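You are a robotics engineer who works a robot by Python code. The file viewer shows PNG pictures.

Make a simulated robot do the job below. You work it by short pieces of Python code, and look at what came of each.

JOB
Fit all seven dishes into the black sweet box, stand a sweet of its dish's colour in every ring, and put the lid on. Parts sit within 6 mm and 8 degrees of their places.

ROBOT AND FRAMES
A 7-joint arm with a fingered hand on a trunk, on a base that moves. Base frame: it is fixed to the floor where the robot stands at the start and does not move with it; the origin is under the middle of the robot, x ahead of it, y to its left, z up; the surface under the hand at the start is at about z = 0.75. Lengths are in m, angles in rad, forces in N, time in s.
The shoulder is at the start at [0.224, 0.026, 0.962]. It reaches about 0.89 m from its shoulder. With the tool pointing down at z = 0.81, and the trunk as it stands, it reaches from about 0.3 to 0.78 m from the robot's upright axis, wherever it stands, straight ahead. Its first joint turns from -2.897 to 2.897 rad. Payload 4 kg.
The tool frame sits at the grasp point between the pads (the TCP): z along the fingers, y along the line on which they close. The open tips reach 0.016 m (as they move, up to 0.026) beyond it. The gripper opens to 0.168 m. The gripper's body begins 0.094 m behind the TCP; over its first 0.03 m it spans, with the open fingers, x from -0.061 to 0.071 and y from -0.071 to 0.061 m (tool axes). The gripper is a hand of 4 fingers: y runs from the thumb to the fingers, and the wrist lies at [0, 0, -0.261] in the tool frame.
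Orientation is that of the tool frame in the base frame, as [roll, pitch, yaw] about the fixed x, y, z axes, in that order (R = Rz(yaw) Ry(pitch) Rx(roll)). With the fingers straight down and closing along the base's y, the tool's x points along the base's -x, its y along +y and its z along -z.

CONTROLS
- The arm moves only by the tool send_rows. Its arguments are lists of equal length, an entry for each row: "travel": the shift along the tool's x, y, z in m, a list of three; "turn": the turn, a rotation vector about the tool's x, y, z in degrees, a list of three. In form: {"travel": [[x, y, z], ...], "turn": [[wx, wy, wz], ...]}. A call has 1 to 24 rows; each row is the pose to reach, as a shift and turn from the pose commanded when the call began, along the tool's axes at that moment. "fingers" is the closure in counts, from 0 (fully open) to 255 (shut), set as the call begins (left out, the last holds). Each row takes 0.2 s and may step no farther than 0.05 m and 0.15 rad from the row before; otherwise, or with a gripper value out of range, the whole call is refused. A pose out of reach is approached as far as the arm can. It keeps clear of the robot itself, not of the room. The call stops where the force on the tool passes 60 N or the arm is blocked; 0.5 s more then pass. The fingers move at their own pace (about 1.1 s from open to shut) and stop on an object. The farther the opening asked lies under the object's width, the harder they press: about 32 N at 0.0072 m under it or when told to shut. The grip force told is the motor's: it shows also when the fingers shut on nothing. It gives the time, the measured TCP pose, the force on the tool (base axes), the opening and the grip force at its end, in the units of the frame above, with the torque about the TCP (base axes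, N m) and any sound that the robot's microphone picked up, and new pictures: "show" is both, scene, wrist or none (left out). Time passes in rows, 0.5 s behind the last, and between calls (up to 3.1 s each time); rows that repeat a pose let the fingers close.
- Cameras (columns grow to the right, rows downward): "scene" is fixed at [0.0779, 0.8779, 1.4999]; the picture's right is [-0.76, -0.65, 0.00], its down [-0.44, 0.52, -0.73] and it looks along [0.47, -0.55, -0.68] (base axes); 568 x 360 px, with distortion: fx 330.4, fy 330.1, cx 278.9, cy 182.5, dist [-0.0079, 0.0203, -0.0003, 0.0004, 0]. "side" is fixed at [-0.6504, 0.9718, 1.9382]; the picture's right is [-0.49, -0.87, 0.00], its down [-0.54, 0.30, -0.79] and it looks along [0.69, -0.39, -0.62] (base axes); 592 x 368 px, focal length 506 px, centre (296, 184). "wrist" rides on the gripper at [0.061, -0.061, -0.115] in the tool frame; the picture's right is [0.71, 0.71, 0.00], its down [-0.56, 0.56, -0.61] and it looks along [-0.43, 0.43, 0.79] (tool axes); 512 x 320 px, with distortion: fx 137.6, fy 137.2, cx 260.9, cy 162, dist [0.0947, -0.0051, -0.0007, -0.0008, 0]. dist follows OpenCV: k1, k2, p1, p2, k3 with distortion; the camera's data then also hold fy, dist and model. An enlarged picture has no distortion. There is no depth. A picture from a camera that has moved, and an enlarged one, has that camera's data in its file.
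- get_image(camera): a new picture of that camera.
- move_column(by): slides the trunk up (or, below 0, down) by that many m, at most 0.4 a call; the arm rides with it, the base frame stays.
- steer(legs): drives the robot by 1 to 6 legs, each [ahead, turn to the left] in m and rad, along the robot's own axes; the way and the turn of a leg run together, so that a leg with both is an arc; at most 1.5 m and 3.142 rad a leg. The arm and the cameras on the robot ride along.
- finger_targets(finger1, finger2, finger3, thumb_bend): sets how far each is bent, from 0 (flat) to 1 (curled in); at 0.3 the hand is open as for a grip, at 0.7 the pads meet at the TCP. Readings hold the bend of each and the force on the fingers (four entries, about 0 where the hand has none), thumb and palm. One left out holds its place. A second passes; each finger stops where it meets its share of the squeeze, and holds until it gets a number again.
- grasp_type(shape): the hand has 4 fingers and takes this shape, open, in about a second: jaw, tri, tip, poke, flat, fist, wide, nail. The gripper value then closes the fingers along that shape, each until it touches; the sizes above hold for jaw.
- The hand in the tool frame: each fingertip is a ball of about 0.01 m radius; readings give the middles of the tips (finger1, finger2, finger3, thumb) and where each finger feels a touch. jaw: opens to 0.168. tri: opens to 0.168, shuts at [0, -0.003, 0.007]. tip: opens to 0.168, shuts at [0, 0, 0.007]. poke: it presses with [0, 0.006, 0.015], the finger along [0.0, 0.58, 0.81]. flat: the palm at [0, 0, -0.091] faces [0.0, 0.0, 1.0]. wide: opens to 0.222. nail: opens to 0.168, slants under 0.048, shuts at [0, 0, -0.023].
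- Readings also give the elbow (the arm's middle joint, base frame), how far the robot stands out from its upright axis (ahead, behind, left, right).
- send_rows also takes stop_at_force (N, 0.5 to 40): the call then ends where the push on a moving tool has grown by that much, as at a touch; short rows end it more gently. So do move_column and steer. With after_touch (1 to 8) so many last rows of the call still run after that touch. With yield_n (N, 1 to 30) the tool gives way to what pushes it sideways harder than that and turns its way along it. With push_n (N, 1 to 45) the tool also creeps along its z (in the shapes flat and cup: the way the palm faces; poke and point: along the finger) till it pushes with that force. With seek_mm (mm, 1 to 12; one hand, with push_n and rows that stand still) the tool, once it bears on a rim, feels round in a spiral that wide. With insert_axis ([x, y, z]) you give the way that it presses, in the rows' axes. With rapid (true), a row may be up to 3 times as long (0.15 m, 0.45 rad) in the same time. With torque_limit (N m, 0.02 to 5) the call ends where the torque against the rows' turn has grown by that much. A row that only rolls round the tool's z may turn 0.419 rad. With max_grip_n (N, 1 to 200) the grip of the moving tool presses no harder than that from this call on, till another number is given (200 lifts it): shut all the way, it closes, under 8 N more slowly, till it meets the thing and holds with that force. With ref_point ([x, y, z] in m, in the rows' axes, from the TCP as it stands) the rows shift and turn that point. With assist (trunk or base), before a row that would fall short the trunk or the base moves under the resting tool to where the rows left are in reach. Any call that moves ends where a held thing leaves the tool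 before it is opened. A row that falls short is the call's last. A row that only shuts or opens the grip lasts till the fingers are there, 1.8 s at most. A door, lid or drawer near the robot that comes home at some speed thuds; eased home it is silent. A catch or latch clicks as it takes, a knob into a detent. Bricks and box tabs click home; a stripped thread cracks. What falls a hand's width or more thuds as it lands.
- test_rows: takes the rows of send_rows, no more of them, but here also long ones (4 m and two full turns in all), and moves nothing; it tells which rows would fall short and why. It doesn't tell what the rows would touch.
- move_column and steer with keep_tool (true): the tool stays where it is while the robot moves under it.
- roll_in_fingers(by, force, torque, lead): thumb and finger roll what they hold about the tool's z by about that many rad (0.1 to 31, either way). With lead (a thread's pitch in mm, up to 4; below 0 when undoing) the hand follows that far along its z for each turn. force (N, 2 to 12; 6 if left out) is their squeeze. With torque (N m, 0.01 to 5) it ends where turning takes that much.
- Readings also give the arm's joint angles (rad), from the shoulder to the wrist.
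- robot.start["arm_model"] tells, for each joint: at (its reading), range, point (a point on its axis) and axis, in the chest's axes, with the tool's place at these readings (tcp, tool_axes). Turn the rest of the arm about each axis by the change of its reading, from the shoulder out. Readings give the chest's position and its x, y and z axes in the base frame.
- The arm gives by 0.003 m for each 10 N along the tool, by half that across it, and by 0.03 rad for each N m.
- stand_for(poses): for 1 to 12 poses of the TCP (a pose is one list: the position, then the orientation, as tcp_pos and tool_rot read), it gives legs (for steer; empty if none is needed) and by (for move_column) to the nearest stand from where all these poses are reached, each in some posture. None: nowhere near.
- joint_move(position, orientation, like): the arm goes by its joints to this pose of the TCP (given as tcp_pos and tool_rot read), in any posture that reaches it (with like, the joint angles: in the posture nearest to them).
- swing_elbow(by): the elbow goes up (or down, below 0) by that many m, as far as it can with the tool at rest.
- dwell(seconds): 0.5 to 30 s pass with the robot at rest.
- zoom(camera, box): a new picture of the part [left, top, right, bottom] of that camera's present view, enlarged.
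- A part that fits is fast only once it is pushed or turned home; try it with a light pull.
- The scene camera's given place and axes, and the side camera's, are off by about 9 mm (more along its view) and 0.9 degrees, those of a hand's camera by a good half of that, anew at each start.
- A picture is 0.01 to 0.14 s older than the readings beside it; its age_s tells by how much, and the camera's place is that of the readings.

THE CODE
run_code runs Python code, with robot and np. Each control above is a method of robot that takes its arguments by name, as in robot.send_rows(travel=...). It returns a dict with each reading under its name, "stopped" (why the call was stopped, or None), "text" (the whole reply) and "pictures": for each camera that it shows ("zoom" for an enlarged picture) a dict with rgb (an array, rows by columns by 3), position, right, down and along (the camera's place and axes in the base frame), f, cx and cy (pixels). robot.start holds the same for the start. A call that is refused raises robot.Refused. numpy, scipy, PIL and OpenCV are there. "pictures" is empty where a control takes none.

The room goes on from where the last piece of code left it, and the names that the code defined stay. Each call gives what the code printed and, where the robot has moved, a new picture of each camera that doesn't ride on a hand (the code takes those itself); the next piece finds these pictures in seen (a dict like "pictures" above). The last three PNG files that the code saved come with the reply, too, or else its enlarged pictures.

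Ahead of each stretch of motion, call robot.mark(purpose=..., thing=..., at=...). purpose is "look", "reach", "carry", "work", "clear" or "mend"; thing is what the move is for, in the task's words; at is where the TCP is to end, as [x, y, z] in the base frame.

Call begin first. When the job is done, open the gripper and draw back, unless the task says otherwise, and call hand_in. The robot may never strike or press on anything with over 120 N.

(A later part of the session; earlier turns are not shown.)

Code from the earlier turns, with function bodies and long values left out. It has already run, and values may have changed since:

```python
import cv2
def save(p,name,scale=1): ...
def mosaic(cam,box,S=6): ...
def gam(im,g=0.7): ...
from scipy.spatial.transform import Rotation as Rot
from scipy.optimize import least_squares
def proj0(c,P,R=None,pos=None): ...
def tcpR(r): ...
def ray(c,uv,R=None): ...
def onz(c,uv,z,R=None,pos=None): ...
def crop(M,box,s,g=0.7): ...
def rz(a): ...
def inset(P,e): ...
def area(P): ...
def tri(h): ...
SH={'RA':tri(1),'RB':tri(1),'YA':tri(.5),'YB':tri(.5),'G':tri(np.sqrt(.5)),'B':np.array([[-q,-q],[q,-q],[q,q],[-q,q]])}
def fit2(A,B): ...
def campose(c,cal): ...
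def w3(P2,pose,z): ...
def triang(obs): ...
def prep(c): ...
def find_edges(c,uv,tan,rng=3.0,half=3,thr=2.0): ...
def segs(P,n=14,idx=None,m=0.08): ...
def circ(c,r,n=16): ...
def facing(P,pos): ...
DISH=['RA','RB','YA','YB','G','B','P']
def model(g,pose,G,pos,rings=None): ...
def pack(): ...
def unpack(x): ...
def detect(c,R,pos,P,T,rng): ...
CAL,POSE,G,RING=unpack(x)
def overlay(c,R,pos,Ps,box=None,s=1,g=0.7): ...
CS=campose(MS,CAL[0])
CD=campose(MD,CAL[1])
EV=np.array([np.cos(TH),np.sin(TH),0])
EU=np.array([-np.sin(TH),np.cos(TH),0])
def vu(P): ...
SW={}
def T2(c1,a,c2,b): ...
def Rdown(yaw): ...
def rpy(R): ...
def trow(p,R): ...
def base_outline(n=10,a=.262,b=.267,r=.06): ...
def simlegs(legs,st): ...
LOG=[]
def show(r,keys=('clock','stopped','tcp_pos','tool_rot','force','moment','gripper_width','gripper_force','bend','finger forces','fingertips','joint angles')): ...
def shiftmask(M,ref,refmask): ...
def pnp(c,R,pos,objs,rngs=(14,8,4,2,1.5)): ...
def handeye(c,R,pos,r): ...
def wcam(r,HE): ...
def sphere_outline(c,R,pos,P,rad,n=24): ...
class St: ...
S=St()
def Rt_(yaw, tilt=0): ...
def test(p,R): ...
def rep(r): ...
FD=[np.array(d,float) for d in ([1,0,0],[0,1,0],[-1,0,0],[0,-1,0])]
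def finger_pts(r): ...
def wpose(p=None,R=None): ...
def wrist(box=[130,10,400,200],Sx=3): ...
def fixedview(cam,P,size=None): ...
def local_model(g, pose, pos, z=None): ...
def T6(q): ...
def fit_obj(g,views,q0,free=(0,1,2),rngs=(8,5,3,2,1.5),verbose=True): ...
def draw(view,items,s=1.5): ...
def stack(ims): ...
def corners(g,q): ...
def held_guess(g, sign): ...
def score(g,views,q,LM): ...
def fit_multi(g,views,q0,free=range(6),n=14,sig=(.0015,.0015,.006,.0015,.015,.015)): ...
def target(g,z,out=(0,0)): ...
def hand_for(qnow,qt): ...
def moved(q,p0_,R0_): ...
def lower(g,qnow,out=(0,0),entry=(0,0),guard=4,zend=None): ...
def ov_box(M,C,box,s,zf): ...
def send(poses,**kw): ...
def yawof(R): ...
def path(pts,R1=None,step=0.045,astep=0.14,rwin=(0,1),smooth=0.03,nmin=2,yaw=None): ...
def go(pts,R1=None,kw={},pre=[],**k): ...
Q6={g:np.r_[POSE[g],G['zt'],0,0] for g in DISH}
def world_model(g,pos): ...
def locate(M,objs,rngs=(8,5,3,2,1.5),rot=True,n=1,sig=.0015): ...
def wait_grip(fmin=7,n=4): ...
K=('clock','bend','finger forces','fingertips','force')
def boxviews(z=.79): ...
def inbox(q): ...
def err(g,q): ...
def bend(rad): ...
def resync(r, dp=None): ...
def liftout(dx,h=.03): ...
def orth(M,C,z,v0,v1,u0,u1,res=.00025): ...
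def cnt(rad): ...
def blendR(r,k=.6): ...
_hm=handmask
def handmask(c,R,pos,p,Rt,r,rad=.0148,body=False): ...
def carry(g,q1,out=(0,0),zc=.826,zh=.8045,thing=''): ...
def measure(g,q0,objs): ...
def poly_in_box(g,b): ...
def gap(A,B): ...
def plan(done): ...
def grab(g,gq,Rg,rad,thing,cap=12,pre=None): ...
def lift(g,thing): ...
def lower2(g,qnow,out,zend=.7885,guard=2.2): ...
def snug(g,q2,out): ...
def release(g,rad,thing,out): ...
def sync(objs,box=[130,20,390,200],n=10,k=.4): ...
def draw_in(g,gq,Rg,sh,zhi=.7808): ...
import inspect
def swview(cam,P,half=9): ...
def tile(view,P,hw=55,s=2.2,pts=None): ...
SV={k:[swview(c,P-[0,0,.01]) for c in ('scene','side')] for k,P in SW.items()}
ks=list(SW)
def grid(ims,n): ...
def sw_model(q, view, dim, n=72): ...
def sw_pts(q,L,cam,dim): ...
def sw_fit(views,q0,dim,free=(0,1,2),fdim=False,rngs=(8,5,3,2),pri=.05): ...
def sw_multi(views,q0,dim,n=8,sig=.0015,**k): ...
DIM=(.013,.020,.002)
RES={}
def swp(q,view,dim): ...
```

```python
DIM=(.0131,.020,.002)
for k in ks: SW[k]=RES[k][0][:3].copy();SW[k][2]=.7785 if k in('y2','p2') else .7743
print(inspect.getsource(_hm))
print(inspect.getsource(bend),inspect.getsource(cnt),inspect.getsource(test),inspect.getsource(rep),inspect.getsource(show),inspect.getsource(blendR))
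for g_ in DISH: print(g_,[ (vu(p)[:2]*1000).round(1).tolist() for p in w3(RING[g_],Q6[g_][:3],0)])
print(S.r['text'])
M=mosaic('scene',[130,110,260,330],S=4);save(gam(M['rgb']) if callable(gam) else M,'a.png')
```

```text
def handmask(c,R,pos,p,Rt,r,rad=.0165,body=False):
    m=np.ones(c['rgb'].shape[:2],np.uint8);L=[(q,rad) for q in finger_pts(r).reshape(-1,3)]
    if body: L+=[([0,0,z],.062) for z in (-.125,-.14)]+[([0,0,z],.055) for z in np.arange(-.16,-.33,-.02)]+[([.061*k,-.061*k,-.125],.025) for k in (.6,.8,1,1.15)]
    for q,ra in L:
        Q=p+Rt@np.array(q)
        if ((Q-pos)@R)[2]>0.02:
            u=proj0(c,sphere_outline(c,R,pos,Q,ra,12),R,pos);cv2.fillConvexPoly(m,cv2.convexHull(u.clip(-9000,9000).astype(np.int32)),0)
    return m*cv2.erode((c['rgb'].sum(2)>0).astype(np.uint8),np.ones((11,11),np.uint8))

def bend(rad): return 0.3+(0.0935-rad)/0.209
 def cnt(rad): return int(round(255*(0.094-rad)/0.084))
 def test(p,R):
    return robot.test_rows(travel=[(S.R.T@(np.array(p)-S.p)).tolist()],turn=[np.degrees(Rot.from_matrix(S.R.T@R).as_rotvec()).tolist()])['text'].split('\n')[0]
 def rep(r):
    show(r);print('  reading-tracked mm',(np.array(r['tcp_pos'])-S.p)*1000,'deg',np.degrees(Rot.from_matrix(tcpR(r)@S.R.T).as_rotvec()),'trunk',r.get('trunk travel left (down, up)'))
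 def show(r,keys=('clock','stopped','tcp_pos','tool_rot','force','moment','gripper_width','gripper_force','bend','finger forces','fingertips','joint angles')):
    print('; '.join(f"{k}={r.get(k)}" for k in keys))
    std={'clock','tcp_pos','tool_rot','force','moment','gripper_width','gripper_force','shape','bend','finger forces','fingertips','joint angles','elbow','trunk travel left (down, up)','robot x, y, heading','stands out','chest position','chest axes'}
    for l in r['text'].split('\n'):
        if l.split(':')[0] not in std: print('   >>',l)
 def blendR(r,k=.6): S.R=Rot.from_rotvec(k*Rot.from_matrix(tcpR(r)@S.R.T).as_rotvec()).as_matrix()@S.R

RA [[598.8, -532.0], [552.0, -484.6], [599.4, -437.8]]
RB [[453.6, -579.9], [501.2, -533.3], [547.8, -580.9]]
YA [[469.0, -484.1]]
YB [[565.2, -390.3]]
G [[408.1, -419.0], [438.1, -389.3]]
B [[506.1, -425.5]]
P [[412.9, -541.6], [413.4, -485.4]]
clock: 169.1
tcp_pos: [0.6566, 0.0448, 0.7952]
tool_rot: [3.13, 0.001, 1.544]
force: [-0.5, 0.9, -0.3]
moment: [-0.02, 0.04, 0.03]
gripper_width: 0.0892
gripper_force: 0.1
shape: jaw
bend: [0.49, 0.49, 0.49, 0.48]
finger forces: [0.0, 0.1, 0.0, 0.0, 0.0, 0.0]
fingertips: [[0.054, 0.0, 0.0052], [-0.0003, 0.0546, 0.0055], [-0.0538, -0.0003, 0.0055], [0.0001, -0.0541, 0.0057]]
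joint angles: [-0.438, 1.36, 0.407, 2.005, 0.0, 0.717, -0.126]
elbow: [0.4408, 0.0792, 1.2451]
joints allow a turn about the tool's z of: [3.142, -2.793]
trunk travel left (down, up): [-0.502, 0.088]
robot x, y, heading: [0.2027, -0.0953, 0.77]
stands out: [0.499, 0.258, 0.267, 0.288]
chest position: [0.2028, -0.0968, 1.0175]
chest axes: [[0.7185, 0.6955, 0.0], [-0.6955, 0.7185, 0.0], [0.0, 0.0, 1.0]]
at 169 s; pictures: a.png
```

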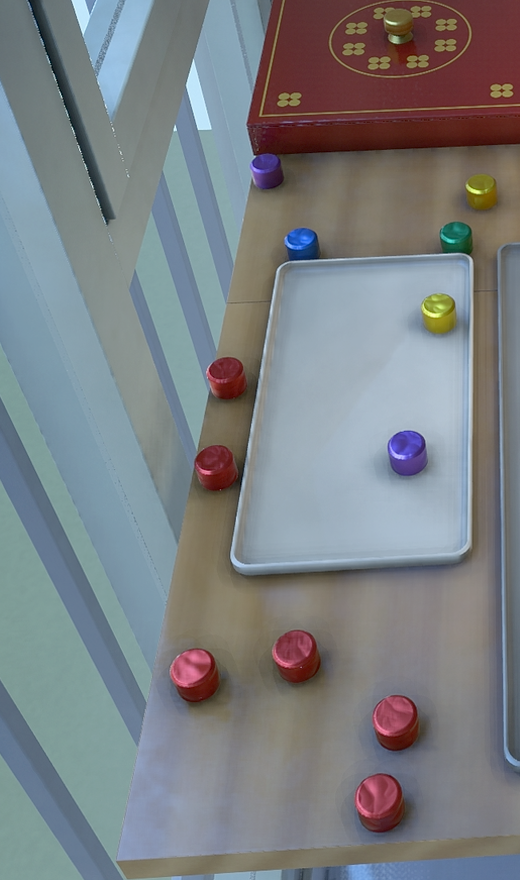

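```python
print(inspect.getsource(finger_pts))
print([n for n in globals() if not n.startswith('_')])
print(robot.start['arm_model'])
for p_,R_,r_ in LOG:
    b=r_['bend']
    if max(b)>.58 or min(b)<.25: print(r_['clock'],b,r_['fingertips'])
```

```text
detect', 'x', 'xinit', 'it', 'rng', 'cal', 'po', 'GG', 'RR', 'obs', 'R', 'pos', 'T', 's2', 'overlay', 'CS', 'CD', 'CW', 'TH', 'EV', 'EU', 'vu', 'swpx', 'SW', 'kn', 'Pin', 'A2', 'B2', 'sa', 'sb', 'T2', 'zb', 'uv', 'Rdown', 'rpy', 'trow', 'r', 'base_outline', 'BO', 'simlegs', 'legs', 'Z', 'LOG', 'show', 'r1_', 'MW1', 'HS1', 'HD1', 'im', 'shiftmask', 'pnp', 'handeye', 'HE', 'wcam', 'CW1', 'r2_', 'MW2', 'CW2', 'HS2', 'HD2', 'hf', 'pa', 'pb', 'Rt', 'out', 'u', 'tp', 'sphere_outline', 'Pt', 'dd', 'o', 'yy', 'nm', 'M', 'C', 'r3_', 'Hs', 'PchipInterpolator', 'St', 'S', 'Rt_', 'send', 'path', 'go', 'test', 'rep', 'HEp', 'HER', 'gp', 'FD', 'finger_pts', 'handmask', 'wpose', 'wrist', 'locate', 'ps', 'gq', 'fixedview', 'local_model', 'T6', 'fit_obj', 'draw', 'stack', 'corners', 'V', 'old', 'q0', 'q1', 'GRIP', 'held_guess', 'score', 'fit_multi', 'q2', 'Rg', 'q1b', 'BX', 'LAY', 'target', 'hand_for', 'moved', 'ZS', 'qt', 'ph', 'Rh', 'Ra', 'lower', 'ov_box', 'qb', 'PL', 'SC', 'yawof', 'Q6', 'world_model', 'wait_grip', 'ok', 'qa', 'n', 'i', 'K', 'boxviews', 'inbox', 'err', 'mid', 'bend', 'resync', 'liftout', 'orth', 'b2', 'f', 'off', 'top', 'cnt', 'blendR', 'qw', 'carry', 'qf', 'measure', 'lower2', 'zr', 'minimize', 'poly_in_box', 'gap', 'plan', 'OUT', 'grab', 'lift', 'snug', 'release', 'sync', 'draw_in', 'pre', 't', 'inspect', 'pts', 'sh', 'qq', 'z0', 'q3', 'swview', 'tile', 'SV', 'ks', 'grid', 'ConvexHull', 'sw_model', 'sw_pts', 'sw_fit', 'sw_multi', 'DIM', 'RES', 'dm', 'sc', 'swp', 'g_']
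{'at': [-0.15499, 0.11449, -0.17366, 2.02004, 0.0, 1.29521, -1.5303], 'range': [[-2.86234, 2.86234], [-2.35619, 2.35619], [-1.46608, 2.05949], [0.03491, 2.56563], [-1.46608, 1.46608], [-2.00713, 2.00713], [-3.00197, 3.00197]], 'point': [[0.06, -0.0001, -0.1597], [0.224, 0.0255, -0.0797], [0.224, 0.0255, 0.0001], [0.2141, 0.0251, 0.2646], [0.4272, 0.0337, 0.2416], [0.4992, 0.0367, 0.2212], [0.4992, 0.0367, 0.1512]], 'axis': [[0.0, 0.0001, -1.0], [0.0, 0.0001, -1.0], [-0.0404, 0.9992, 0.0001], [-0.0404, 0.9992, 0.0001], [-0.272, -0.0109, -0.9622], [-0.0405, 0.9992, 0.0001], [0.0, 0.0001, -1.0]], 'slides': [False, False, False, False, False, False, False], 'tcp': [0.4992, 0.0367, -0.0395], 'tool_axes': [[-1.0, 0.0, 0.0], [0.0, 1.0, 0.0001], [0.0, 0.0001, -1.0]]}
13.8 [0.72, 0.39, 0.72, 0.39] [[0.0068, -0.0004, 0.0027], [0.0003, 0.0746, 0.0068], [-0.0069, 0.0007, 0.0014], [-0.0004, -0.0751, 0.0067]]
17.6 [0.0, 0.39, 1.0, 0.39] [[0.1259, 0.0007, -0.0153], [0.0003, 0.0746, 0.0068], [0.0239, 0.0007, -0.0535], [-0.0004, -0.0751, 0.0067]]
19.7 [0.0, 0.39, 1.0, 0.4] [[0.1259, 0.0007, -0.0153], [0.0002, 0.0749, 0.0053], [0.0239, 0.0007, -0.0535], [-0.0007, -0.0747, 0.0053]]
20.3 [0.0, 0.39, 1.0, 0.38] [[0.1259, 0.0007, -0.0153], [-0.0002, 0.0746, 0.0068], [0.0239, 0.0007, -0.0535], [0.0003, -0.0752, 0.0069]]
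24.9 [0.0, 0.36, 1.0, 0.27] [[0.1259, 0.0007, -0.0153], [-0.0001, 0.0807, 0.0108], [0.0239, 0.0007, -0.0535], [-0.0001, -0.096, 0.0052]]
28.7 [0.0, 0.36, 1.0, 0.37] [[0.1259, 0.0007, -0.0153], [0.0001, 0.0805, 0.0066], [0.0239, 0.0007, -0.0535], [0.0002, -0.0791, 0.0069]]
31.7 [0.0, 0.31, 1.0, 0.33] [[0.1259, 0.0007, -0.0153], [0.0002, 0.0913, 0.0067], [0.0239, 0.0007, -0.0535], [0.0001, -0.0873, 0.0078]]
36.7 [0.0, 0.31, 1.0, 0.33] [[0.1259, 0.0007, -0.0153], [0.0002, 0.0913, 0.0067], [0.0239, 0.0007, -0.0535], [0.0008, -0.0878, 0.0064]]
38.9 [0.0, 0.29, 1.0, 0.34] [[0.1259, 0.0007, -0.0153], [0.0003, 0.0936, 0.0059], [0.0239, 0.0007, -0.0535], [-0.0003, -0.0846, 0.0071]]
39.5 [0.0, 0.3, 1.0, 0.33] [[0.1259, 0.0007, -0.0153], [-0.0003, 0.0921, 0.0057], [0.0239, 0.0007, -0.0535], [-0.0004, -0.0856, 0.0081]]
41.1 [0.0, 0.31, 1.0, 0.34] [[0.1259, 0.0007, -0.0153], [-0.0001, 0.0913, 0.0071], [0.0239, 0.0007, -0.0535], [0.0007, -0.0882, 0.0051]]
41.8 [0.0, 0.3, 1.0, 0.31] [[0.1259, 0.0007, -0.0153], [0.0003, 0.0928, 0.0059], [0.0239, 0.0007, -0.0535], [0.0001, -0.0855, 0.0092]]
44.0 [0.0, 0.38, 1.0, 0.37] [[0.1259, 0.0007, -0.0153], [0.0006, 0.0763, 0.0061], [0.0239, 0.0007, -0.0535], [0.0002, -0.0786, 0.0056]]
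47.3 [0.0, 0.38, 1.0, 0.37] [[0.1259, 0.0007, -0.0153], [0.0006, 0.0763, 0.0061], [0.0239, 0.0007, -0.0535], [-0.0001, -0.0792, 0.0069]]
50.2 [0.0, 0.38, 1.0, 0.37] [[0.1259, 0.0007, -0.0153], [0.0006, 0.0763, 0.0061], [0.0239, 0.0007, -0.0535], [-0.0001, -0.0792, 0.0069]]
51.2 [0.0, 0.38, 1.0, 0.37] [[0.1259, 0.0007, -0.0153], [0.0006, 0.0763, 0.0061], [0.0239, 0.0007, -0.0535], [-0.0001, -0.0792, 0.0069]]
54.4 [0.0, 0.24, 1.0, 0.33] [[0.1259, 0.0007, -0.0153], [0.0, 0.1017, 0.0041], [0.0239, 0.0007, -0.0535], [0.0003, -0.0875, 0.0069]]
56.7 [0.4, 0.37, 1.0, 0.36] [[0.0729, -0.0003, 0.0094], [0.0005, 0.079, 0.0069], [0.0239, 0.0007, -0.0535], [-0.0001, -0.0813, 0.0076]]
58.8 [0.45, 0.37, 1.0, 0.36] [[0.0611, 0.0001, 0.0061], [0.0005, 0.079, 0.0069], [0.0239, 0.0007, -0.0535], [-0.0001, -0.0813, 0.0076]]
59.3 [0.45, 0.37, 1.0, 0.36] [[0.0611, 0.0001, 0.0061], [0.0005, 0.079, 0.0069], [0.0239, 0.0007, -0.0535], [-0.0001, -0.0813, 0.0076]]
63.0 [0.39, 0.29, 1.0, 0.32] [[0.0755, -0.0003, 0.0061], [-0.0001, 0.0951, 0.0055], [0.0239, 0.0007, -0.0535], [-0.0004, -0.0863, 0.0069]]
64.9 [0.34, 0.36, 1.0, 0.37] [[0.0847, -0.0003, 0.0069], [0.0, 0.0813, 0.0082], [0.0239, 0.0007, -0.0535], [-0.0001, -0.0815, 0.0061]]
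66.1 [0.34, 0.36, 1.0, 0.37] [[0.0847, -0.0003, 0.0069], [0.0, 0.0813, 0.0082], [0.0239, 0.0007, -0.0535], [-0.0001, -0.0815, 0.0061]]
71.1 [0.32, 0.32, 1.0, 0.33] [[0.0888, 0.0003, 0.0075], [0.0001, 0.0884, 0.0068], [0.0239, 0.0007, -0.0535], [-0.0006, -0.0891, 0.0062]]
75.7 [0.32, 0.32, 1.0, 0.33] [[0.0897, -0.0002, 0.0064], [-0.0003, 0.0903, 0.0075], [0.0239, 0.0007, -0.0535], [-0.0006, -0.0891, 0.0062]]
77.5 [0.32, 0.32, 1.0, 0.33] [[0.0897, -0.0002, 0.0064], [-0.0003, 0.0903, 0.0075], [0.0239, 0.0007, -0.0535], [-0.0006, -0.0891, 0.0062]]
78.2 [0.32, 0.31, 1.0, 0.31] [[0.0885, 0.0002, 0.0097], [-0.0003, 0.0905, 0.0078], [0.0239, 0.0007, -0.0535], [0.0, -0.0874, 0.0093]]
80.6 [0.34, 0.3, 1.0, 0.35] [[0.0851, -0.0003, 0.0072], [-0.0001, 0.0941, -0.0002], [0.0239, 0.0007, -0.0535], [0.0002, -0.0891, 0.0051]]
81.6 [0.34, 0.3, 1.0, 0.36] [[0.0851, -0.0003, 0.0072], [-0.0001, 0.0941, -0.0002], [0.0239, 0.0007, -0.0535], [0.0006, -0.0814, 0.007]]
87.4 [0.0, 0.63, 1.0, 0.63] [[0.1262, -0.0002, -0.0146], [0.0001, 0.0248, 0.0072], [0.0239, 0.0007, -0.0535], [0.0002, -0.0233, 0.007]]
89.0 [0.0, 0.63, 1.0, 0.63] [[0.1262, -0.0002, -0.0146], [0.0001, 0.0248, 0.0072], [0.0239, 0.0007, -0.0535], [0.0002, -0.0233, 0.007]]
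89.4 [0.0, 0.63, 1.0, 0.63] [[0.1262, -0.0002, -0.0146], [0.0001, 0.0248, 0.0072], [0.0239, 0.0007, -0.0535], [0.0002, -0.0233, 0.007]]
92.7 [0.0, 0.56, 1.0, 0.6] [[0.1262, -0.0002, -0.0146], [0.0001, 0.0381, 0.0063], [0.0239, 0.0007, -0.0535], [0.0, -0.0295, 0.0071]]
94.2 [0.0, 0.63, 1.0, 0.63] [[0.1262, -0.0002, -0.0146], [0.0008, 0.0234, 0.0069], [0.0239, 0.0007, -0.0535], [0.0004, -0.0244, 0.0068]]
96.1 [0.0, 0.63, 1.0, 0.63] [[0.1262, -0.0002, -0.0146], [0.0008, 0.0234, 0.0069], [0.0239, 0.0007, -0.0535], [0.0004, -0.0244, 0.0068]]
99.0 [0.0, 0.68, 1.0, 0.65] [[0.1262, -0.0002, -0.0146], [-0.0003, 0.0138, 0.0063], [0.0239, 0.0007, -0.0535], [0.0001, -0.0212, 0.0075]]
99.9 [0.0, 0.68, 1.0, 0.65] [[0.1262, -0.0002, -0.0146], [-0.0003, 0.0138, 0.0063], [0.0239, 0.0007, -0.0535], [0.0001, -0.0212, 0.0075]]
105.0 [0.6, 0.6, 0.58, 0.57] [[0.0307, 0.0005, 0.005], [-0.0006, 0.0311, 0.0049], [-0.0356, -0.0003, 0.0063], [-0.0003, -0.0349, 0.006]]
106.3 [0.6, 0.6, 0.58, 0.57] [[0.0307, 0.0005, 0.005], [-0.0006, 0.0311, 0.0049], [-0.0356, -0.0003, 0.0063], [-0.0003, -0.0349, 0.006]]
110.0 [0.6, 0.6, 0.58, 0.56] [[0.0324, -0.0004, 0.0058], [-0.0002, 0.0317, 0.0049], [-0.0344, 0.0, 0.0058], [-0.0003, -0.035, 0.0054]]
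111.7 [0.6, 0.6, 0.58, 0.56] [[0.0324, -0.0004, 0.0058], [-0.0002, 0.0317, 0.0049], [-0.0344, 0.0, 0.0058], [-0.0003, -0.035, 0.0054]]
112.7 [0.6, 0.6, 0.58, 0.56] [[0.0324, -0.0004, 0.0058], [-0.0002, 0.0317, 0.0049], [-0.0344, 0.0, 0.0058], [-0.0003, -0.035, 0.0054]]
at 169 s; pictures: none, as the robot has not moved
```

```python
print(FD)
M=mosaic('scene',[270,60,365,150],S=6)
L=finger_pts(S.r).reshape(-1,3)@S.R.T+S.p
im=overlay(M,*CS,[L],None,1.7);save(im,'a.png')
```

```text
[array([1., 0., 0.]), array([0., 1., 0.]), array([-1.,  0.,  0.]), array([ 0., -1.,  0.])]
at 169 s; pictures: a.png
```

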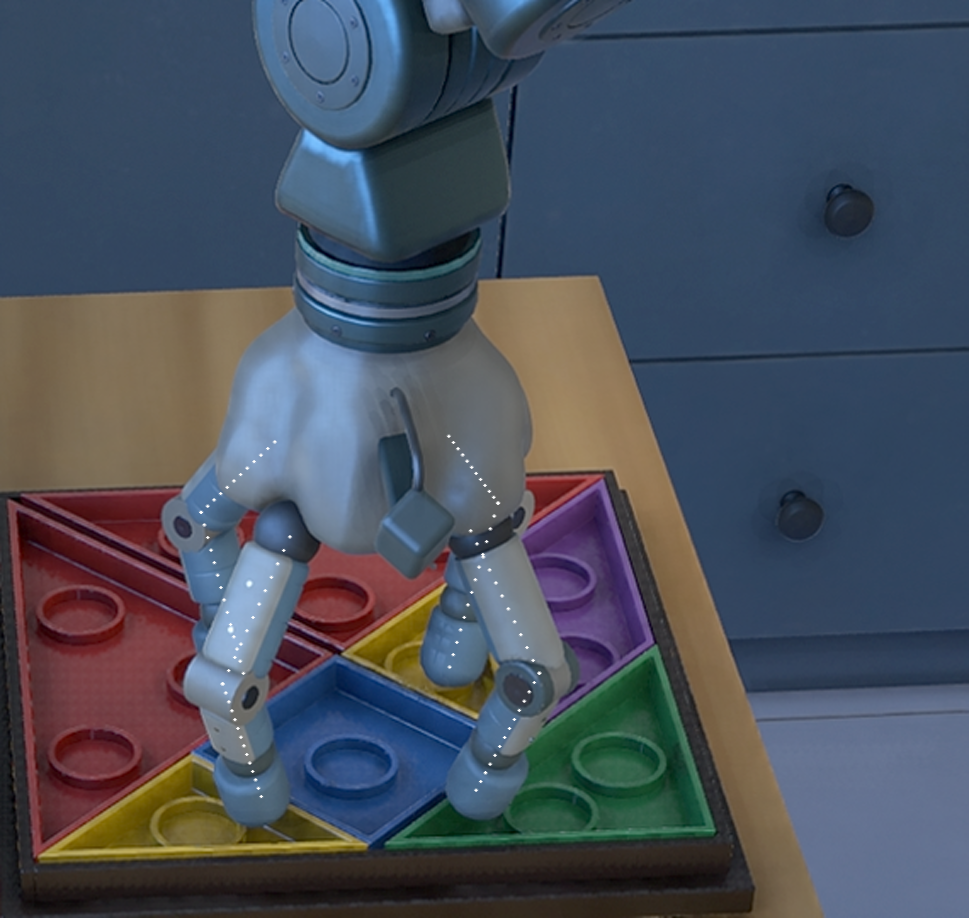

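```python
def fromvu(v,u,z): return v*np.r_[EV[:2],0]+u*np.r_[EU[:2],0]+[0,0,z]
def rect_pts(v0,v1,u0,u1,z,n=24,m=.02):
    P=[];T=[]
    for v in (v0,v1):
        for u in np.linspace(u0+m,u1-m,n): P.append(fromvu(v,u,z));T.append(np.r_[EU[:2],0])
    for u in (u0,u1):
        for v in np.linspace(v0+m,v1-m,n): P.append(fromvu(v,u,z));T.append(np.r_[EV[:2],0])
    return np.array(P),np.array(T)
cp=np.array([fromvu(v,u,.76) for v in (.69,.89) for u in (-.27,.07)])
VT=[fixedview(c,cp) for c in ('scene','side')]
def ortho(view,v0,v1,u0,u1,z,res=.0004):
    vv,uu=np.meshgrid(np.arange(v1,v0,-res),np.arange(u1,u0,-res),indexing='ij')
    P=vv[...,None]*np.r_[EV[:2],0]+uu[...,None]*np.r_[EU[:2],0]+[0,0,z];q=proj0(view[0],P,view[1],view[2]).astype(np.float32)
    im=cv2.remap(view[0]['rgb'],q[...,0],q[...,1],cv2.INTER_CUBIC);im=(255*(im/255.)**.75).astype(np.uint8)
    for v in np.arange(np.ceil(v0/.02)*.02,v1,.02):
        y=int(round((v1-v)/res));cv2.line(im,(0,y),(8,y),(255,255,0));cv2.putText(im,'%.2f'%v,(10,y+4),0,.35,(255,255,0))
    for u in np.arange(np.ceil(u0/.02)*.02,u1,.02):
        x=int(round((u1-u)/res));cv2.line(im,(x,0),(x,8),(255,255,0));cv2.putText(im,'%.2f'%u,(x-14,20),0,.33,(255,255,0))
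    return im
save(stack([ortho(v,.68,.93,-.29,.08,.766) for v in VT]),'a.png')
```

```text
at 169 s; pictures: a.png
```

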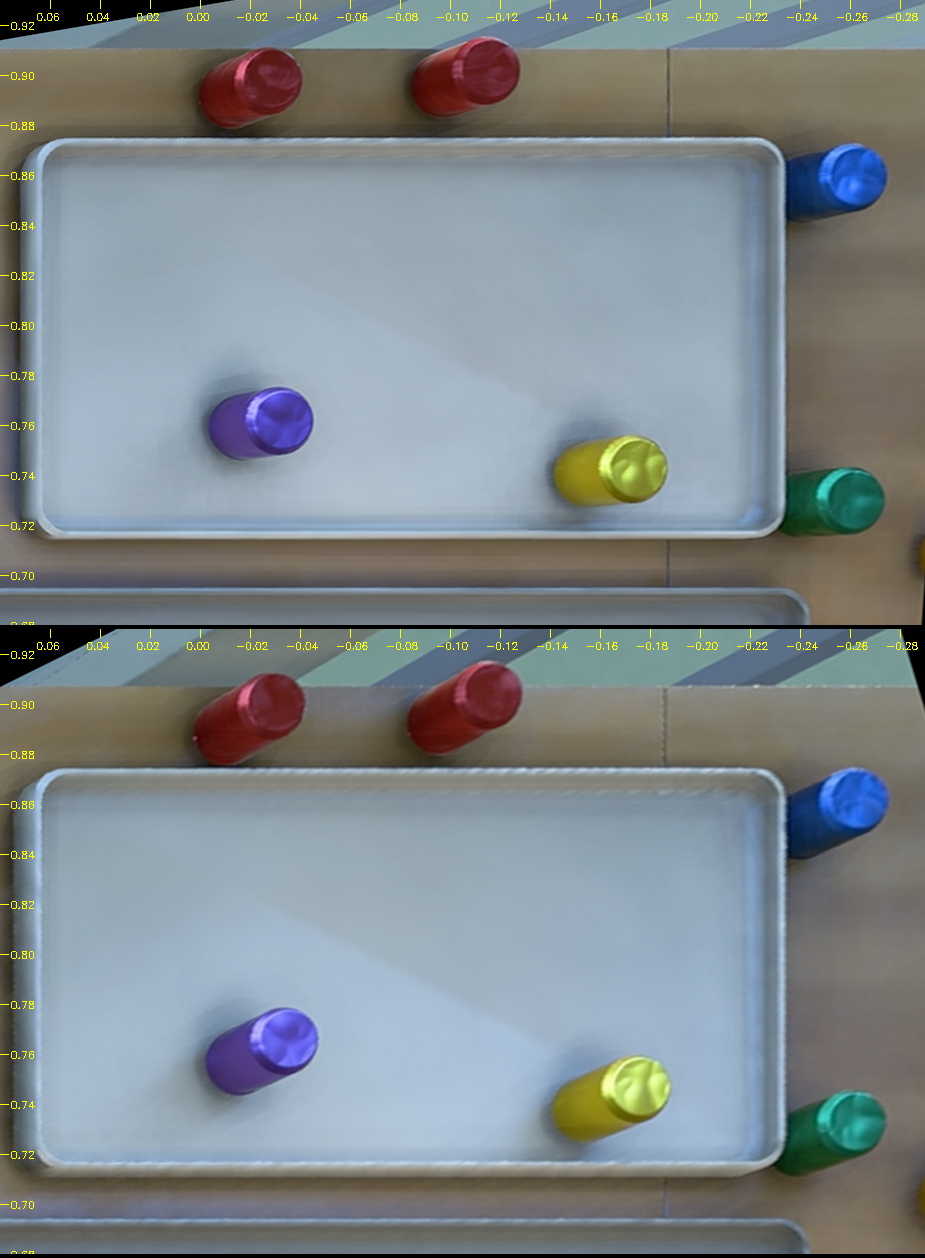

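```python
def link(rho,z=.007):
    b=np.array([.043,-.096]);q=np.array([rho,z]);l1,l2=.0535,.0635;D=min(np.linalg.norm(q-b),l1+l2-1e-5)
    a0=np.arctan2(q[0]-b[0],q[1]-b[1]);a=a0+np.arccos(np.clip((l1*l1+D*D-l2*l2)/(2*l1*D),-1,1));k=b+l1*np.array([np.sin(a),np.cos(a)])
    P=np.vstack([np.linspace(b,k,6),np.linspace(k,q,12)]);rad=np.r_[[.013]*6,[.013]*2,[.0105]*5,[.0115]*3,.0105,.010]
    return P,rad
def hand_spheres(rp,rf=.03):
    out=[];R_=[];tag=[]
    for i,(d,(rho,z)) in enumerate(zip(FD,[(rf,.007),(rp,.007),(-.024,-.0535),(rp,.007)])):
        P,rad=link(rho,z);out.append(P[:,:1]*d+P[:,1:]*np.array([0,0,1]));R_.append(rad);tag+=[i]*len(rad)
    B=[([0,0,-.135],.066),([0,0,-.19],.05),([0,0,-.26],.06),([.061,-.061,-.12],.025)]
    out.append(np.array([b[0] for b in B]));R_.append([b[1] for b in B]);tag+=[4]*len(B)
    return np.vstack(out),np.concatenate(R_),np.array(tag)
def Rs(phi,tilt): return Rt_(phi-180,-tilt)
def ext(d2,z,top): return np.where(z>top,np.hypot(np.maximum(d2,0),z-top),d2)
def sd_rect(p,v0,v1,u0,u1,r=0):
    q=np.abs(p-[(v0+v1)/2,(u0+u1)/2])-[(v1-v0)/2-r,(u1-u0)/2-r];return np.linalg.norm(np.maximum(q,0),axis=1)+np.minimum(q.max(1),0)-r
def sd_poly(p,Pg):
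    d=np.full(len(p),9.);ins=np.ones(len(p),bool);ar=np.sign(np.cross(Pg[1]-Pg[0],Pg[2]-Pg[1]))
    for a,b in zip(Pg,np.roll(Pg,-1,0)):
        e=b-a;t=np.clip((p-a)@e/(e@e),0,1);d=np.minimum(d,np.linalg.norm(p-a-t[:,None]*e,axis=1));ins&=ar*(e[0]*(p-a)[:,1]-e[1]*(p-a)[:,0])>0
    return np.where(ins,-d,d)
VUM=np.c_[EV[:2],EU[:2]]
print(G)
```

```text
{'S': 0.24, 'e': np.float64(0.0006197413987377555), 't': np.float64(0.0029452057354701867), 'zt': np.float64(0.7725862934889074), 'h': np.float64(0.015492014779788415), 'dr': np.float64(0.001708236017789198), 'zr': np.float64(0.765720820579612), 'ro': np.float64(0.017155152701698418), 'ri': np.float64(0.01460467641505204), 'Xo': np.float64(0.2523559309263068), 'Xi': np.float64(0.2415155927170951), 'Xz': np.float64(0.7786148805827865), 'Xp': np.float64(0.2679702916597393), 'Xpz': np.float64(0.7634317352697046), 'Ls': np.float64(0.2639925042012554), 'Lz': np.float64(0.7888413272166906), 'z0': np.float64(0.7537789619661853)}
at 169 s; pictures: none, as the robot has not moved
```

```python
ZF=.7687
RP={}
for g_ in DISH:
    for i,p in enumerate(w3(RING[g_],Q6[g_][:3],ZF+.02)): RP[g_+str(i)]=p
def walls(): return [w3(inset(SH[g_]*.24,G['e']+.0015),Q6[g_][:3],0)[:,:2] for g_ in DISH]
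WL=walls()
def clear(p,R,rp,sweets,rf=.03,detail=False,HS=None):
    H,rad,tag=HS or hand_spheres(rp,rf);P=H@R.T+p;xy=P[:,:2];q=xy@VUM;z=P[:,2];D={}
    D['table']=z-.7543
    D['walls']=ext(np.min([np.abs(sd_poly(xy,w)) for w in WL],0)-.0015,z,.7807)
    D['boxrim']=ext(np.abs(sd_rect(q,.5036-.1235,.5036+.1235,-.4862-.1235,-.4862+.1235))-.003,z,.7786)
    D['lid']=ext(sd_rect(q,.785-.132,.785+.132,-.5261-.132,-.5261+.132),z,.7888)
    D['knob']=ext(np.linalg.norm(q-[.785,-.5261],axis=1)-.014,z,.813)
    D['stray']=ext(np.abs(sd_rect(q,.718,.8735,-.233,.064,.011))-.002,z,.7662)
    D['btray']=ext(np.abs(sd_rect(q,.3755,.694,-.2445,.20,.011))-.002,z,.764)
    D['mullion']=np.maximum(.938-q[:,0],np.abs(q[:,1]+.08)-.07)
    D['transom']=np.maximum(.938-q[:,0],.87-z)
    D['glass']=.96-q[:,0]
    for k,s in sweets.items(): D[k]=ext(np.linalg.norm(xy-s[:2],axis=1)-.0131,z,s[2])
    m={k:(d-rad).min() for k,d in D.items() if k!='table'};m['table']=(D['table']-rad).min()+.003
    k=min(m,key=m.get);return (m[k],k,tag[np.argmin(D[k]-rad)]) if detail else m[k]
def tcp_for(top,R,depth=.005): return top-[0,0,depth]-R@[0,0,.007]
phis=np.arange(-120,181,15)
print('phi ',' '.join('%4d'%p for p in phis))
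Ho=hand_spheres(.028);Hc=hand_spheres(.021);Hr=hand_spheres(.025)
for k in ks:
    oth={j:SW[j] for j in ks if j!=k}
    print(k,' ',' '.join('%4.0f'%(1000*min(clear(tcp_for(SW[k],Rs(f,30)),Rs(f,30),0,oth,HS=h) for h in (Ho,Hc))) for f in phis))
for k in RP:
    oth={j:RP[j] for j in RP if j!=k}
    print(k.ljust(3),' '.join('%4.0f'%(1000*min(clear(tcp_for(RP[k]+[0,0,.0015],Rs(f,30)),Rs(f,30),0,oth,HS=h) for h in (Hr,Hc))) for f in phis),(vu(RP[k])*1000).round())
```

```text
phi  -120 -105  -90  -75  -60  -45  -30  -15    0   15   30   45   60   75   90  105  120  135  150  165  180
p1    -88  -56  -47  -42  -34  -22   -7  -11  -15  -16  -15   -9   -9   -9  -27  -56  -88 -116 -137 -150 -155
b1    -46  -14   -6   -1    2   -3   -7   -7   -7   -7   -7   -7   -4    2    8  -14  -46  -74  -95 -109 -113
y1      6    6    8    8    8    7    5    8    8    8    8    8    8    8    6    8    8    8    8    6    5
g1      1    1    3   -1   -6   -7   -7   -7   -7   -7   -6   -1    1    1    4    0   -6   -7   -7   -7   -7
g2      8    8    8    8    8    7    4    3    3    4    7    8    8    8    8    8    8    8    7    4    3
y2     -3   -3   -3   -3   -3   -3    0    5   11    5    0   -3   -3   -3   -3   -3   -3   -3    0    6    3
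p2      8    5    4    4    6    9   12   12   12   12   12    9    6    4    4    5    8   12    2  -11  -16
r1    -88  -56  -47  -43  -34  -22   -8   -2   -3   -2   -1   -5   -8  -19  -31  -56  -88 -116 -137 -150 -155
r2    -84  -52  -44  -39  -30  -18   -4    2    1    2   -3   -7  -11  -24  -33  -52  -84 -112 -133 -146 -151
r3    -74  -41  -33  -28  -19   -7    7    8    6    6    8    8    8    3  -13  -41  -74 -101 -122 -136 -140
r4    -12    3    2    6    8    8    8    8    8    8    8    8    8    8    6    2  -12  -40  -61  -74  -79
r5      8    6    6    8    8    1   -5   -8   -5    3    8    8    7    5    5    8    8    8    2  -10  -15
r6      7    5    5    8    8    8    2   -5   -8   -5    1    8    8    6    6    8    8    1   -5  -17  -22
RA0   -5   -5   -5   -5   -5   -4   -3   -1    1    5    1   -4   -5   -5   -5   -5   -5   -4   -3   -1    3 [ 599. -532.  789.]
RA1   -3   -1    1   -1   -3   -4   -3   -1    1   -1   -3   -4   -3   -1    1   -1   -3   -4   -3   -1    3 [ 552. -485.  789.]
RA2   -5   -5   -5   -5   -5   -3    1    4    1   -1   -3   -4   -5   -5   -5   -5   -5   -3    0    5    3 [ 599. -438.  789.]
RB0   -3   -1    1    5    1   -4   -5   -5   -5   -5   -5   -4   -3   -1    3    4   -0   -4   -5   -5   -5 [ 454. -580.  789.]
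RB1   -3   -1    1   -1   -3   -4   -3   -1    1   -1   -3   -4   -3   -1    3   -1   -3   -4   -3   -1    1 [ 501. -533.  789.]
RB2    1    4    1   -1   -3   -4   -5   -5   -5   -5   -5   -3    0    5    3   -1   -3   -4   -5   -5   -5 [ 548. -581.  789.]
YA0   -5   -5   -5   -5   -5   -5   -5   -5   -4   -5   -5   -5   -5   -5   -5   -5   -5   -5   -5   -5   -4 [ 469. -484.  789.]
YB0   -5   -5   -4   -5   -5   -5   -5   -5   -5   -5   -5   -5   -5   -5   -4   -5   -5   -5   -5   -5   -5 [ 565. -390.  789.]
G0    -5   -5   -5   -5   -8   -9   -5    1   -2   -5   -5   -5   -5   -5   -5   -5   -5   -9   -8   -5   -2 [ 408. -419.  789.]
G1    -5   -5   -2    1   -5   -9   -8   -5   -5   -5   -5   -5   -5   -5   -2   -5   -8   -9   -5   -5   -5 [ 438. -389.  789.]
B0     3    4    7    4    3    3    3    4    7    4    3    3    3    4    7    4    3    3    3    4    7 [ 506. -425.  789.]
P0    -5   -5   -5   -5   -3   -1    3   -2   -5   -5   -5   -5   -5   -5   -5   -5   -3   -1    2   -2   -5 [ 413. -542.  789.]
P1    -5   -5   -5   -5   -3   -1    2   -2   -5   -5   -5   -5   -5   -5   -5   -5   -3   -1    3   -2   -5 [ 413. -485.  789.]
at 169 s; pictures: none, as the robot has not moved
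```

```python
def best(top,oth,phr,tilts,rps,rf=.03,dz=0,depth=.005):
    o=[];HSs=[hand_spheres(rp,rf) for rp in rps]
    for t in tilts:
        for f in phr:
            R=Rs(f,t);c=min([clear(tcp_for(top+[0,0,dz],R,depth),R,0,oth,detail=True,HS=h) for h in HSs],key=lambda x:x[0]);o.append((round(c[0]*1000,1),int(f),t,c[1],int(c[2])))
    o.sort(key=lambda x:-x[0]);return o
for k,phr,ts,rf in [('p1',range(-50,-15,5),(30,35,38),.026),('r1',range(-15,25,5),(30,35),.026),('r2',range(-15,25,5),(30,35),.026),('b1',range(-80,-45,5),(30,),.03),('g1',range(-110,-70,5),(30,),.03),('g2',range(-50,0,5),(30,),.03)]:
    gone={'p1':('b1','g1','y1'),'b1':('g1','y1','y2','g2')}.get(k,())
    print(k,best(SW[k],{j:SW[j] for j in ks if j!=k and j not in gone},phr,ts,(.021,.027),rf)[:7])
for k,f0 in dict(RA0=15,RA1=0,RA2=-15,RB0=-75,RB1=-90,RB2=-105,YA0=0,YB0=-90,G0=-15,G1=-75,P0=-30,P1=-30).items():
    print(k,best(RP[k],{j:RP[j] for j in RP if j!=k},range(f0-9,f0+10,3),(30,),(.021,.025),.03,.0015)[:3])
def reach(top,f,t,dz=0):
    R=Rs(f,t);return test(tcp_for(top+[0,0,dz],R),R)
for k,f,t in [('g2',-30,30),('g1',-90,30),('y1',-90,30),('y2',0,30),('p2',-15,30),('b1',-62,30),('p1',-35,36),('r1',0,35),('r2',0,35),('r3',25,30),('r4',20,30),('r5',30,30),('r6',40,30)]: print(k,reach(SW[k],f,t))
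for k,f in dict(RA0=15,RA1=0,RA2=-15,RB0=-75,RB1=-90,RB2=-105,YA0=0,YB0=-90,G0=-15,G1=-75,P0=-30,P1=-30,B0=-45).items(): print(k,reach(RP[k],f,30))
```

```text
p1 [(np.float64(-0.7), -35, 38, 'lid', 1), (np.float64(-2.3), -40, 38, 'transom', 4), (np.float64(-2.4), -35, 35, 'transom', 4), (np.float64(-3.9), -30, 38, 'lid', 1), (np.float64(-4.0), -30, 35, 'lid', 1), (np.float64(-6.4), -25, 38, 'lid', 1), (np.float64(-6.8), -25, 35, 'lid', 1)]
r1 [(np.float64(5.5), -5, 35, 'mullion', 0), (np.float64(5.5), 0, 35, 'mullion', 0), (np.float64(5.5), 5, 35, 'mullion', 0), (np.float64(5.3), -10, 35, 'stray', 1), (np.float64(5.3), 10, 35, 'stray', 3), (np.float64(3.3), -15, 35, 'stray', 1), (np.float64(3.3), 15, 35, 'stray', 3)]
r2 [(np.float64(6.7), 0, 35, 'stray', 1), (np.float64(4.5), -5, 35, 'stray', 1), (np.float64(4.5), 5, 35, 'stray', 3), (np.float64(3.1), -10, 30, 'mullion', 0), (np.float64(3.1), 10, 30, 'mullion', 0), (np.float64(2.8), -5, 30, 'mullion', 0), (np.float64(2.8), 5, 30, 'mullion', 0)]
b1 [(np.float64(3.7), -65, 30, 'stray', 3), (np.float64(2.0), -60, 30, 'stray', 3), (np.float64(1.7), -70, 30, 'transom', 4), (np.float64(0.3), -55, 30, 'stray', 3), (np.float64(-0.7), -75, 30, 'transom', 4), (np.float64(-1.2), -50, 30, 'stray', 3), (np.float64(-2.8), -80, 30, 'transom', 4)]
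g1 [(np.float64(3.3), -85, 30, 'stray', 3), (np.float64(3.1), -90, 30, 'btray', 1), (np.float64(2.1), -95, 30, 'btray', 1), (np.float64(1.5), -80, 30, 'stray', 3), (np.float64(1.4), -100, 30, 'btray', 1), (np.float64(1.1), -110, 30, 'btray', 1), (np.float64(1.0), -105, 30, 'btray', 1)]
g2 [(np.float64(8.0), -50, 30, 'table', 1), (np.float64(7.6), -45, 30, 'btray', 3), (np.float64(6.4), -40, 30, 'btray', 3), (np.float64(5.5), -35, 30, 'btray', 3), (np.float64(4.9), -30, 30, 'btray', 3), (np.float64(4.3), -25, 30, 'btray', 3), (np.float64(4.0), -20, 30, 'btray', 3)]
RA0 [(np.float64(5.2), 18, 30, 'walls', 1), (np.float64(4.6), 15, 30, 'walls', 1), (np.float64(4.0), 21, 30, 'walls', 1)]
RA1 [(np.float64(1.1), 0, 30, 'walls', 3), (np.float64(0.7), -3, 30, 'walls', 1), (np.float64(0.5), 3, 30, 'walls', 3)]
RA2 [(np.float64(5.3), -18, 30, 'walls', 3), (np.float64(4.4), -15, 30, 'walls', 3), (np.float64(4.3), -21, 30, 'walls', 3)]
RB0 [(np.float64(5.1), -72, 30, 'walls', 1), (np.float64(4.7), -75, 30, 'walls', 1), (np.float64(3.9), -78, 30, 'walls', 1)]
RB1 [(np.float64(1.1), -90, 30, 'walls', 3), (np.float64(0.7), -93, 30, 'walls', 1), (np.float64(0.5), -87, 30, 'walls', 3)]
RB2 [(np.float64(5.2), -108, 30, 'walls', 3), (np.float64(4.4), -111, 30, 'walls', 3), (np.float64(4.4), -105, 30, 'walls', 3)]
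YA0 [(np.float64(-4.3), 0, 30, 'walls', 1), (np.float64(-4.7), -3, 30, 'walls', 3), (np.float64(-4.8), 3, 30, 'walls', 1)]
YB0 [(np.float64(-4.4), -90, 30, 'walls', 1), (np.float64(-4.6), -93, 30, 'walls', 3), (np.float64(-4.9), -87, 30, 'walls', 1)]
G0 [(np.float64(1.9), -12, 30, 'walls', 1), (np.float64(1.0), -15, 30, 'G1', 3), (np.float64(0.9), -9, 30, 'walls', 1)]
G1 [(np.float64(1.9), -78, 30, 'G0', 1), (np.float64(1.1), -81, 30, 'walls', 3), (np.float64(0.8), -75, 30, 'G0', 1)]
P0 [(np.float64(2.9), -30, 30, 'walls', 1), (np.float64(2.1), -33, 30, 'walls', 1), (np.float64(1.9), -27, 30, 'walls', 1)]
P1 [(np.float64(2.1), -33, 30, 'walls', 1), (np.float64(2.0), -30, 30, 'walls', 3), (np.float64(1.3), -36, 30, 'walls', 1)]
g2 every row is in reach
g1 every row is in reach
y1 every row is in reach
y2 every row is in reach
p2 every row is in reach
b1 every row is in reach
p1 every row is in reach
r1 every row is in reach
r2 every row is in reach
r3 every row is in reach
r4 every row is in reach
r5 every row is in reach
r6 every row is in reach
RA0 every row is in reach
RA1 every row is in reach
RA2 every row is in reach
RB0 every row is in reach
RB1 every row is in reach
RB2 every row is in reach
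YA0 every row is in reach
YB0 every row is in reach
G0 every row is in reach
G1 every row is in reach
P0 every row is in reach
P1 every row is in reach
B0 every row is in reach
at 169 s; pictures: scene, side
```

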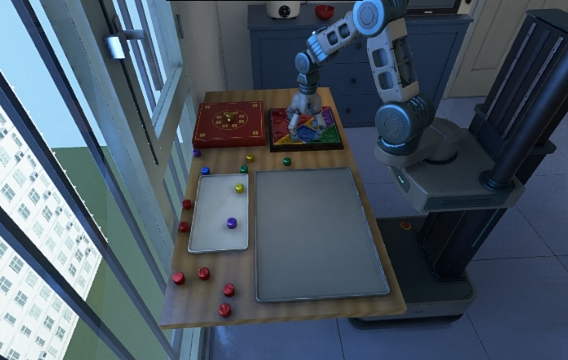

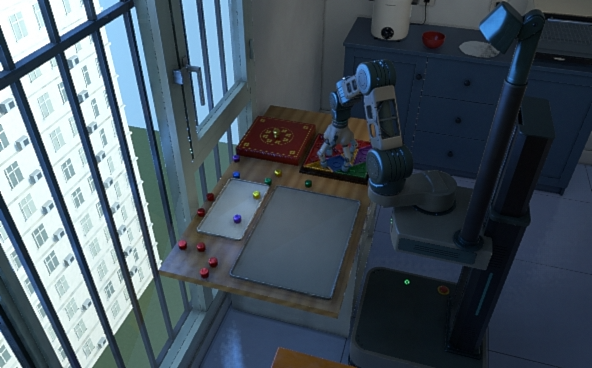

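```python
LEFT={k:SW[k].copy() for k in ks};PUT={}
def others(k): 
    o={j:p for j,p in LEFT.items() if j!=k};o.update({j:p for j,p in PUT.items()});return o
def check(ps,k,rp=.028,rf=.03):
    HS=hand_spheres(rp,rf);c=[clear(p,R,0,others(k),detail=True,HS=HS) for p,R in ps];i=int(np.argmin([x[0] for x in c]))
    print('  least clearance %.1f mm'%(c[i][0]*1000),c[i][1:],'row',i,'of',len(ps));return c[i][0]
def toward(k,phi,tilt,zc=.828,hov=.022,back=0):
    Rg=Rs(phi,tilt);gq=tcp_for(SW[k],Rg);bk=-back*np.r_[EV[:2],0]
    pts=[np.r_[S.p[:2],max(zc,S.p[2]+.002)],np.r_[gq[:2],zc]+bk,gq+[0,0,hov]+.3*bk]
    return gq,Rg,pts
gq,Rg,pts=toward('g2',-40,30)
robot.mark(purpose='clear',thing='blue dish',at=(S.p+[0,0,.028]).tolist())
r=send([(S.p+[0,0,z],S.R) for z in (.008,.02,.028)],max_grip_n=6)
robot.mark(purpose='reach',thing='green sweet',at=gq.tolist())
r=robot.finger_targets(finger1=bend(.034),finger2=bend(.029),finger3=1.0,thumb_bend=bend(.029));S.r=r;show(r,K)
gq,Rg,pts=toward('g2',-40,30,zc=.832)
kw=dict(smooth=.025,rwin=(.05,.85))
check(path(pts,Rg,**kw),'g2')
r=go(pts,Rg,**kw);rep(r)
M=wrist([150,20,370,200],Sx=4);save(M,'a.png')
```

```text
clock=171.4; bend=[0.52, 0.52, 0.55, 0.56]; finger forces=[0.0, 0.0, 0.0, 0.1, 0.0, 0.0]; fingertips=[[0.0463, -0.0004, 0.0074], [-0.0003, 0.0472, 0.0087], [-0.0418, -0.0006, 0.0058], [-0.0002, -0.0415, 0.0076]]; force=[0.4, 0.2, 0.7]
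   >> mean force: [-0.1, 0.07, -0.35]
  least clearance 23.2 mm ('btray', np.int64(3)) row 13 of 14
clock=174.8; stopped=None; tcp_pos=[0.6118, 0.1969, 0.7967]; tool_rot=[3.139, -0.531, 0.07]; force=[-0.3, 0.2, 0.9]; moment=[0.03, 0.03, -0.03]; gripper_width=0.0312; gripper_force=0.0; bend=[0.58, 0.6, 0.77, 0.6]; finger forces=[0.1, 0.1, 0.0, 0.0, 0.1, 0.0]; fingertips=[[0.0338, -0.0005, 0.007], [-0.0002, 0.031, 0.007], [-0.004, -0.0006, -0.012], [0.0007, -0.0311, 0.0072]]; joint angles=[-0.911, 1.347, 0.274, 2.402, 0.133, -0.051, 1.806]
   >> joints allow a turn about the tool's z of: [1.222, -4.887]
  reading-tracked mm [-2.2335 -1.4546 -0.6622] deg [-0.0982 -0.432  -0.134 ] trunk [-0.502, 0.088]
at 175 s; pictures: scene, side, a.png
```

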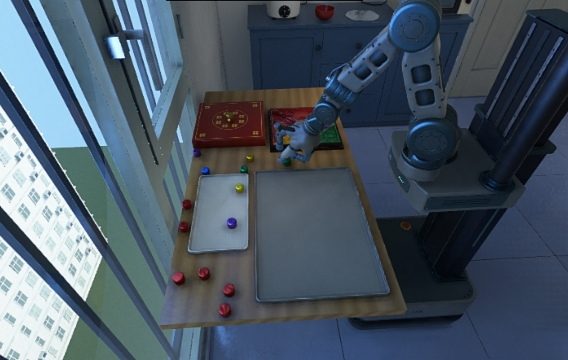

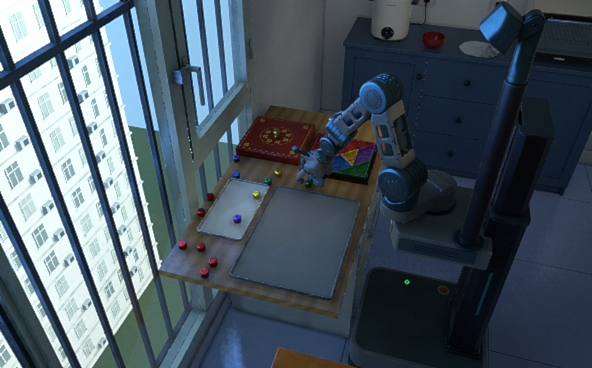

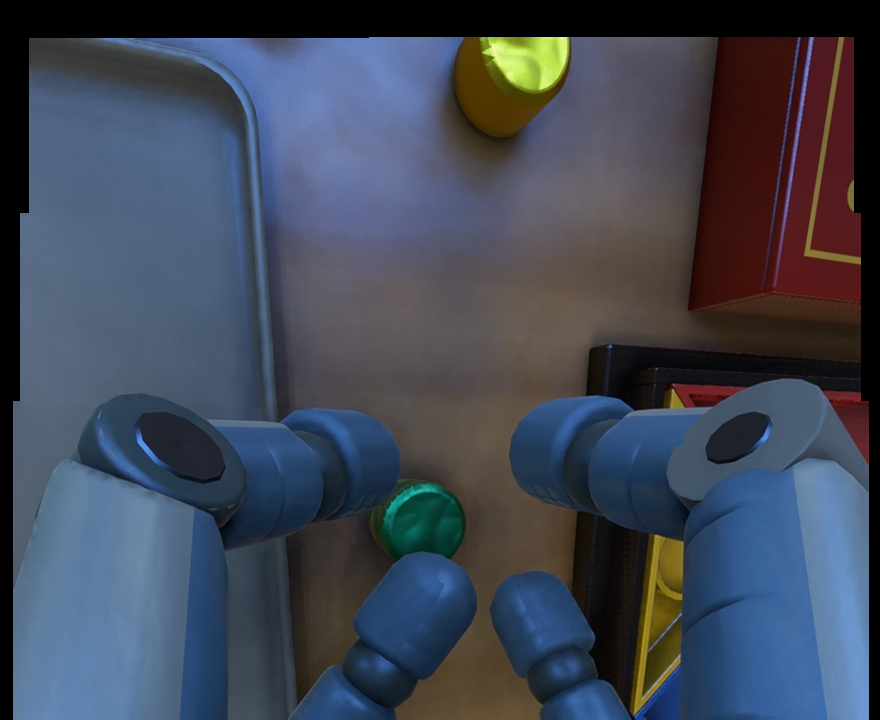

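```python
r=robot.get_image(camera='wrist');print({k:v for k,v in r.items() if k!='pictures'})
M=wrist([150,20,370,200],Sx=4);save(M,'a.png')
```

```text
{'stopped': None, 'text': 'taken', 'taken': ''}
at 175 s; pictures: a.png
```

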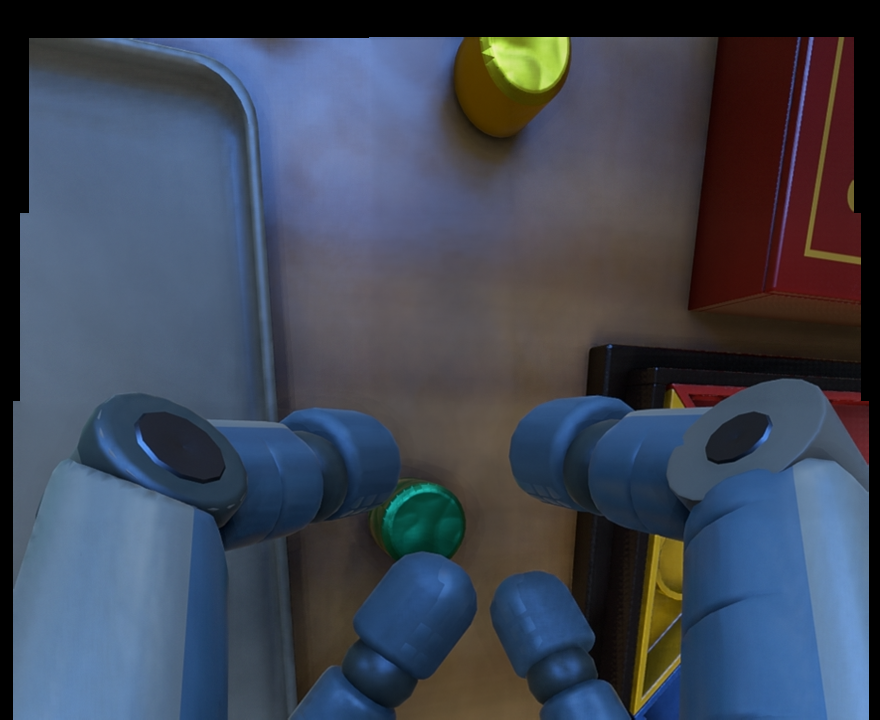

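```python
def wview(P,S_=6):
    base=robot.start['pictures']['wrist'];R,pos=wpose();uv=proj0(base,np.atleast_2d(P),R,pos)[0];H,W=base['rgb'].shape[:2]
    w_,h=int(W/S_)+1,int(H/S_)+1;l=int(np.clip(uv[0]-w_/2,0,W-w_));t=int(np.clip(uv[1]-h/2,0,H-h))
    M=mosaic('wrist',[l,t,l+w_,t+h],S=S_);M['mask']=handmask(M,R,pos,S.p,S.R,S.r,rad=.0135);return (M,R,pos)
W_=wview(SW['g2']-[0,0,.005])
for free in [(0,1),(0,1,2)]:
    q,dm,sc=sw_multi([W_],np.r_[SW['g2'],0,0],DIM,free=free,rngs=(10,6,3,2));print(vu(q[:3]-SW['g2'])*1000,sc)
im=tile(W_,SW['g2']-[0,0,.005],130,2.5,pts=swp(q,W_,DIM));save(im,'a.png')
Mw=wrist([130,20,400,220],Sx=4);p_,Rt,R,pos=locate(Mw,['X','L','YB','B'],n=8)
save(draw((Mw,R,pos),[(o,Q6[o]) for o in ['X','L','YB','B']],.9),'b.png')
```

```text
[-0.8528  0.4663  0.    ] 25.313363467484034
[-0.3584  1.6931  2.9842] 31.629595816273174
  vision-tracked vu mm [0.6878 0.8741 0.6148] deg [-0.3289 -0.3375 -0.0846] score [65, 65, 63, 63, 46, 45, 44, 42] of 92
at 175 s; pictures: a.png, b.png
```

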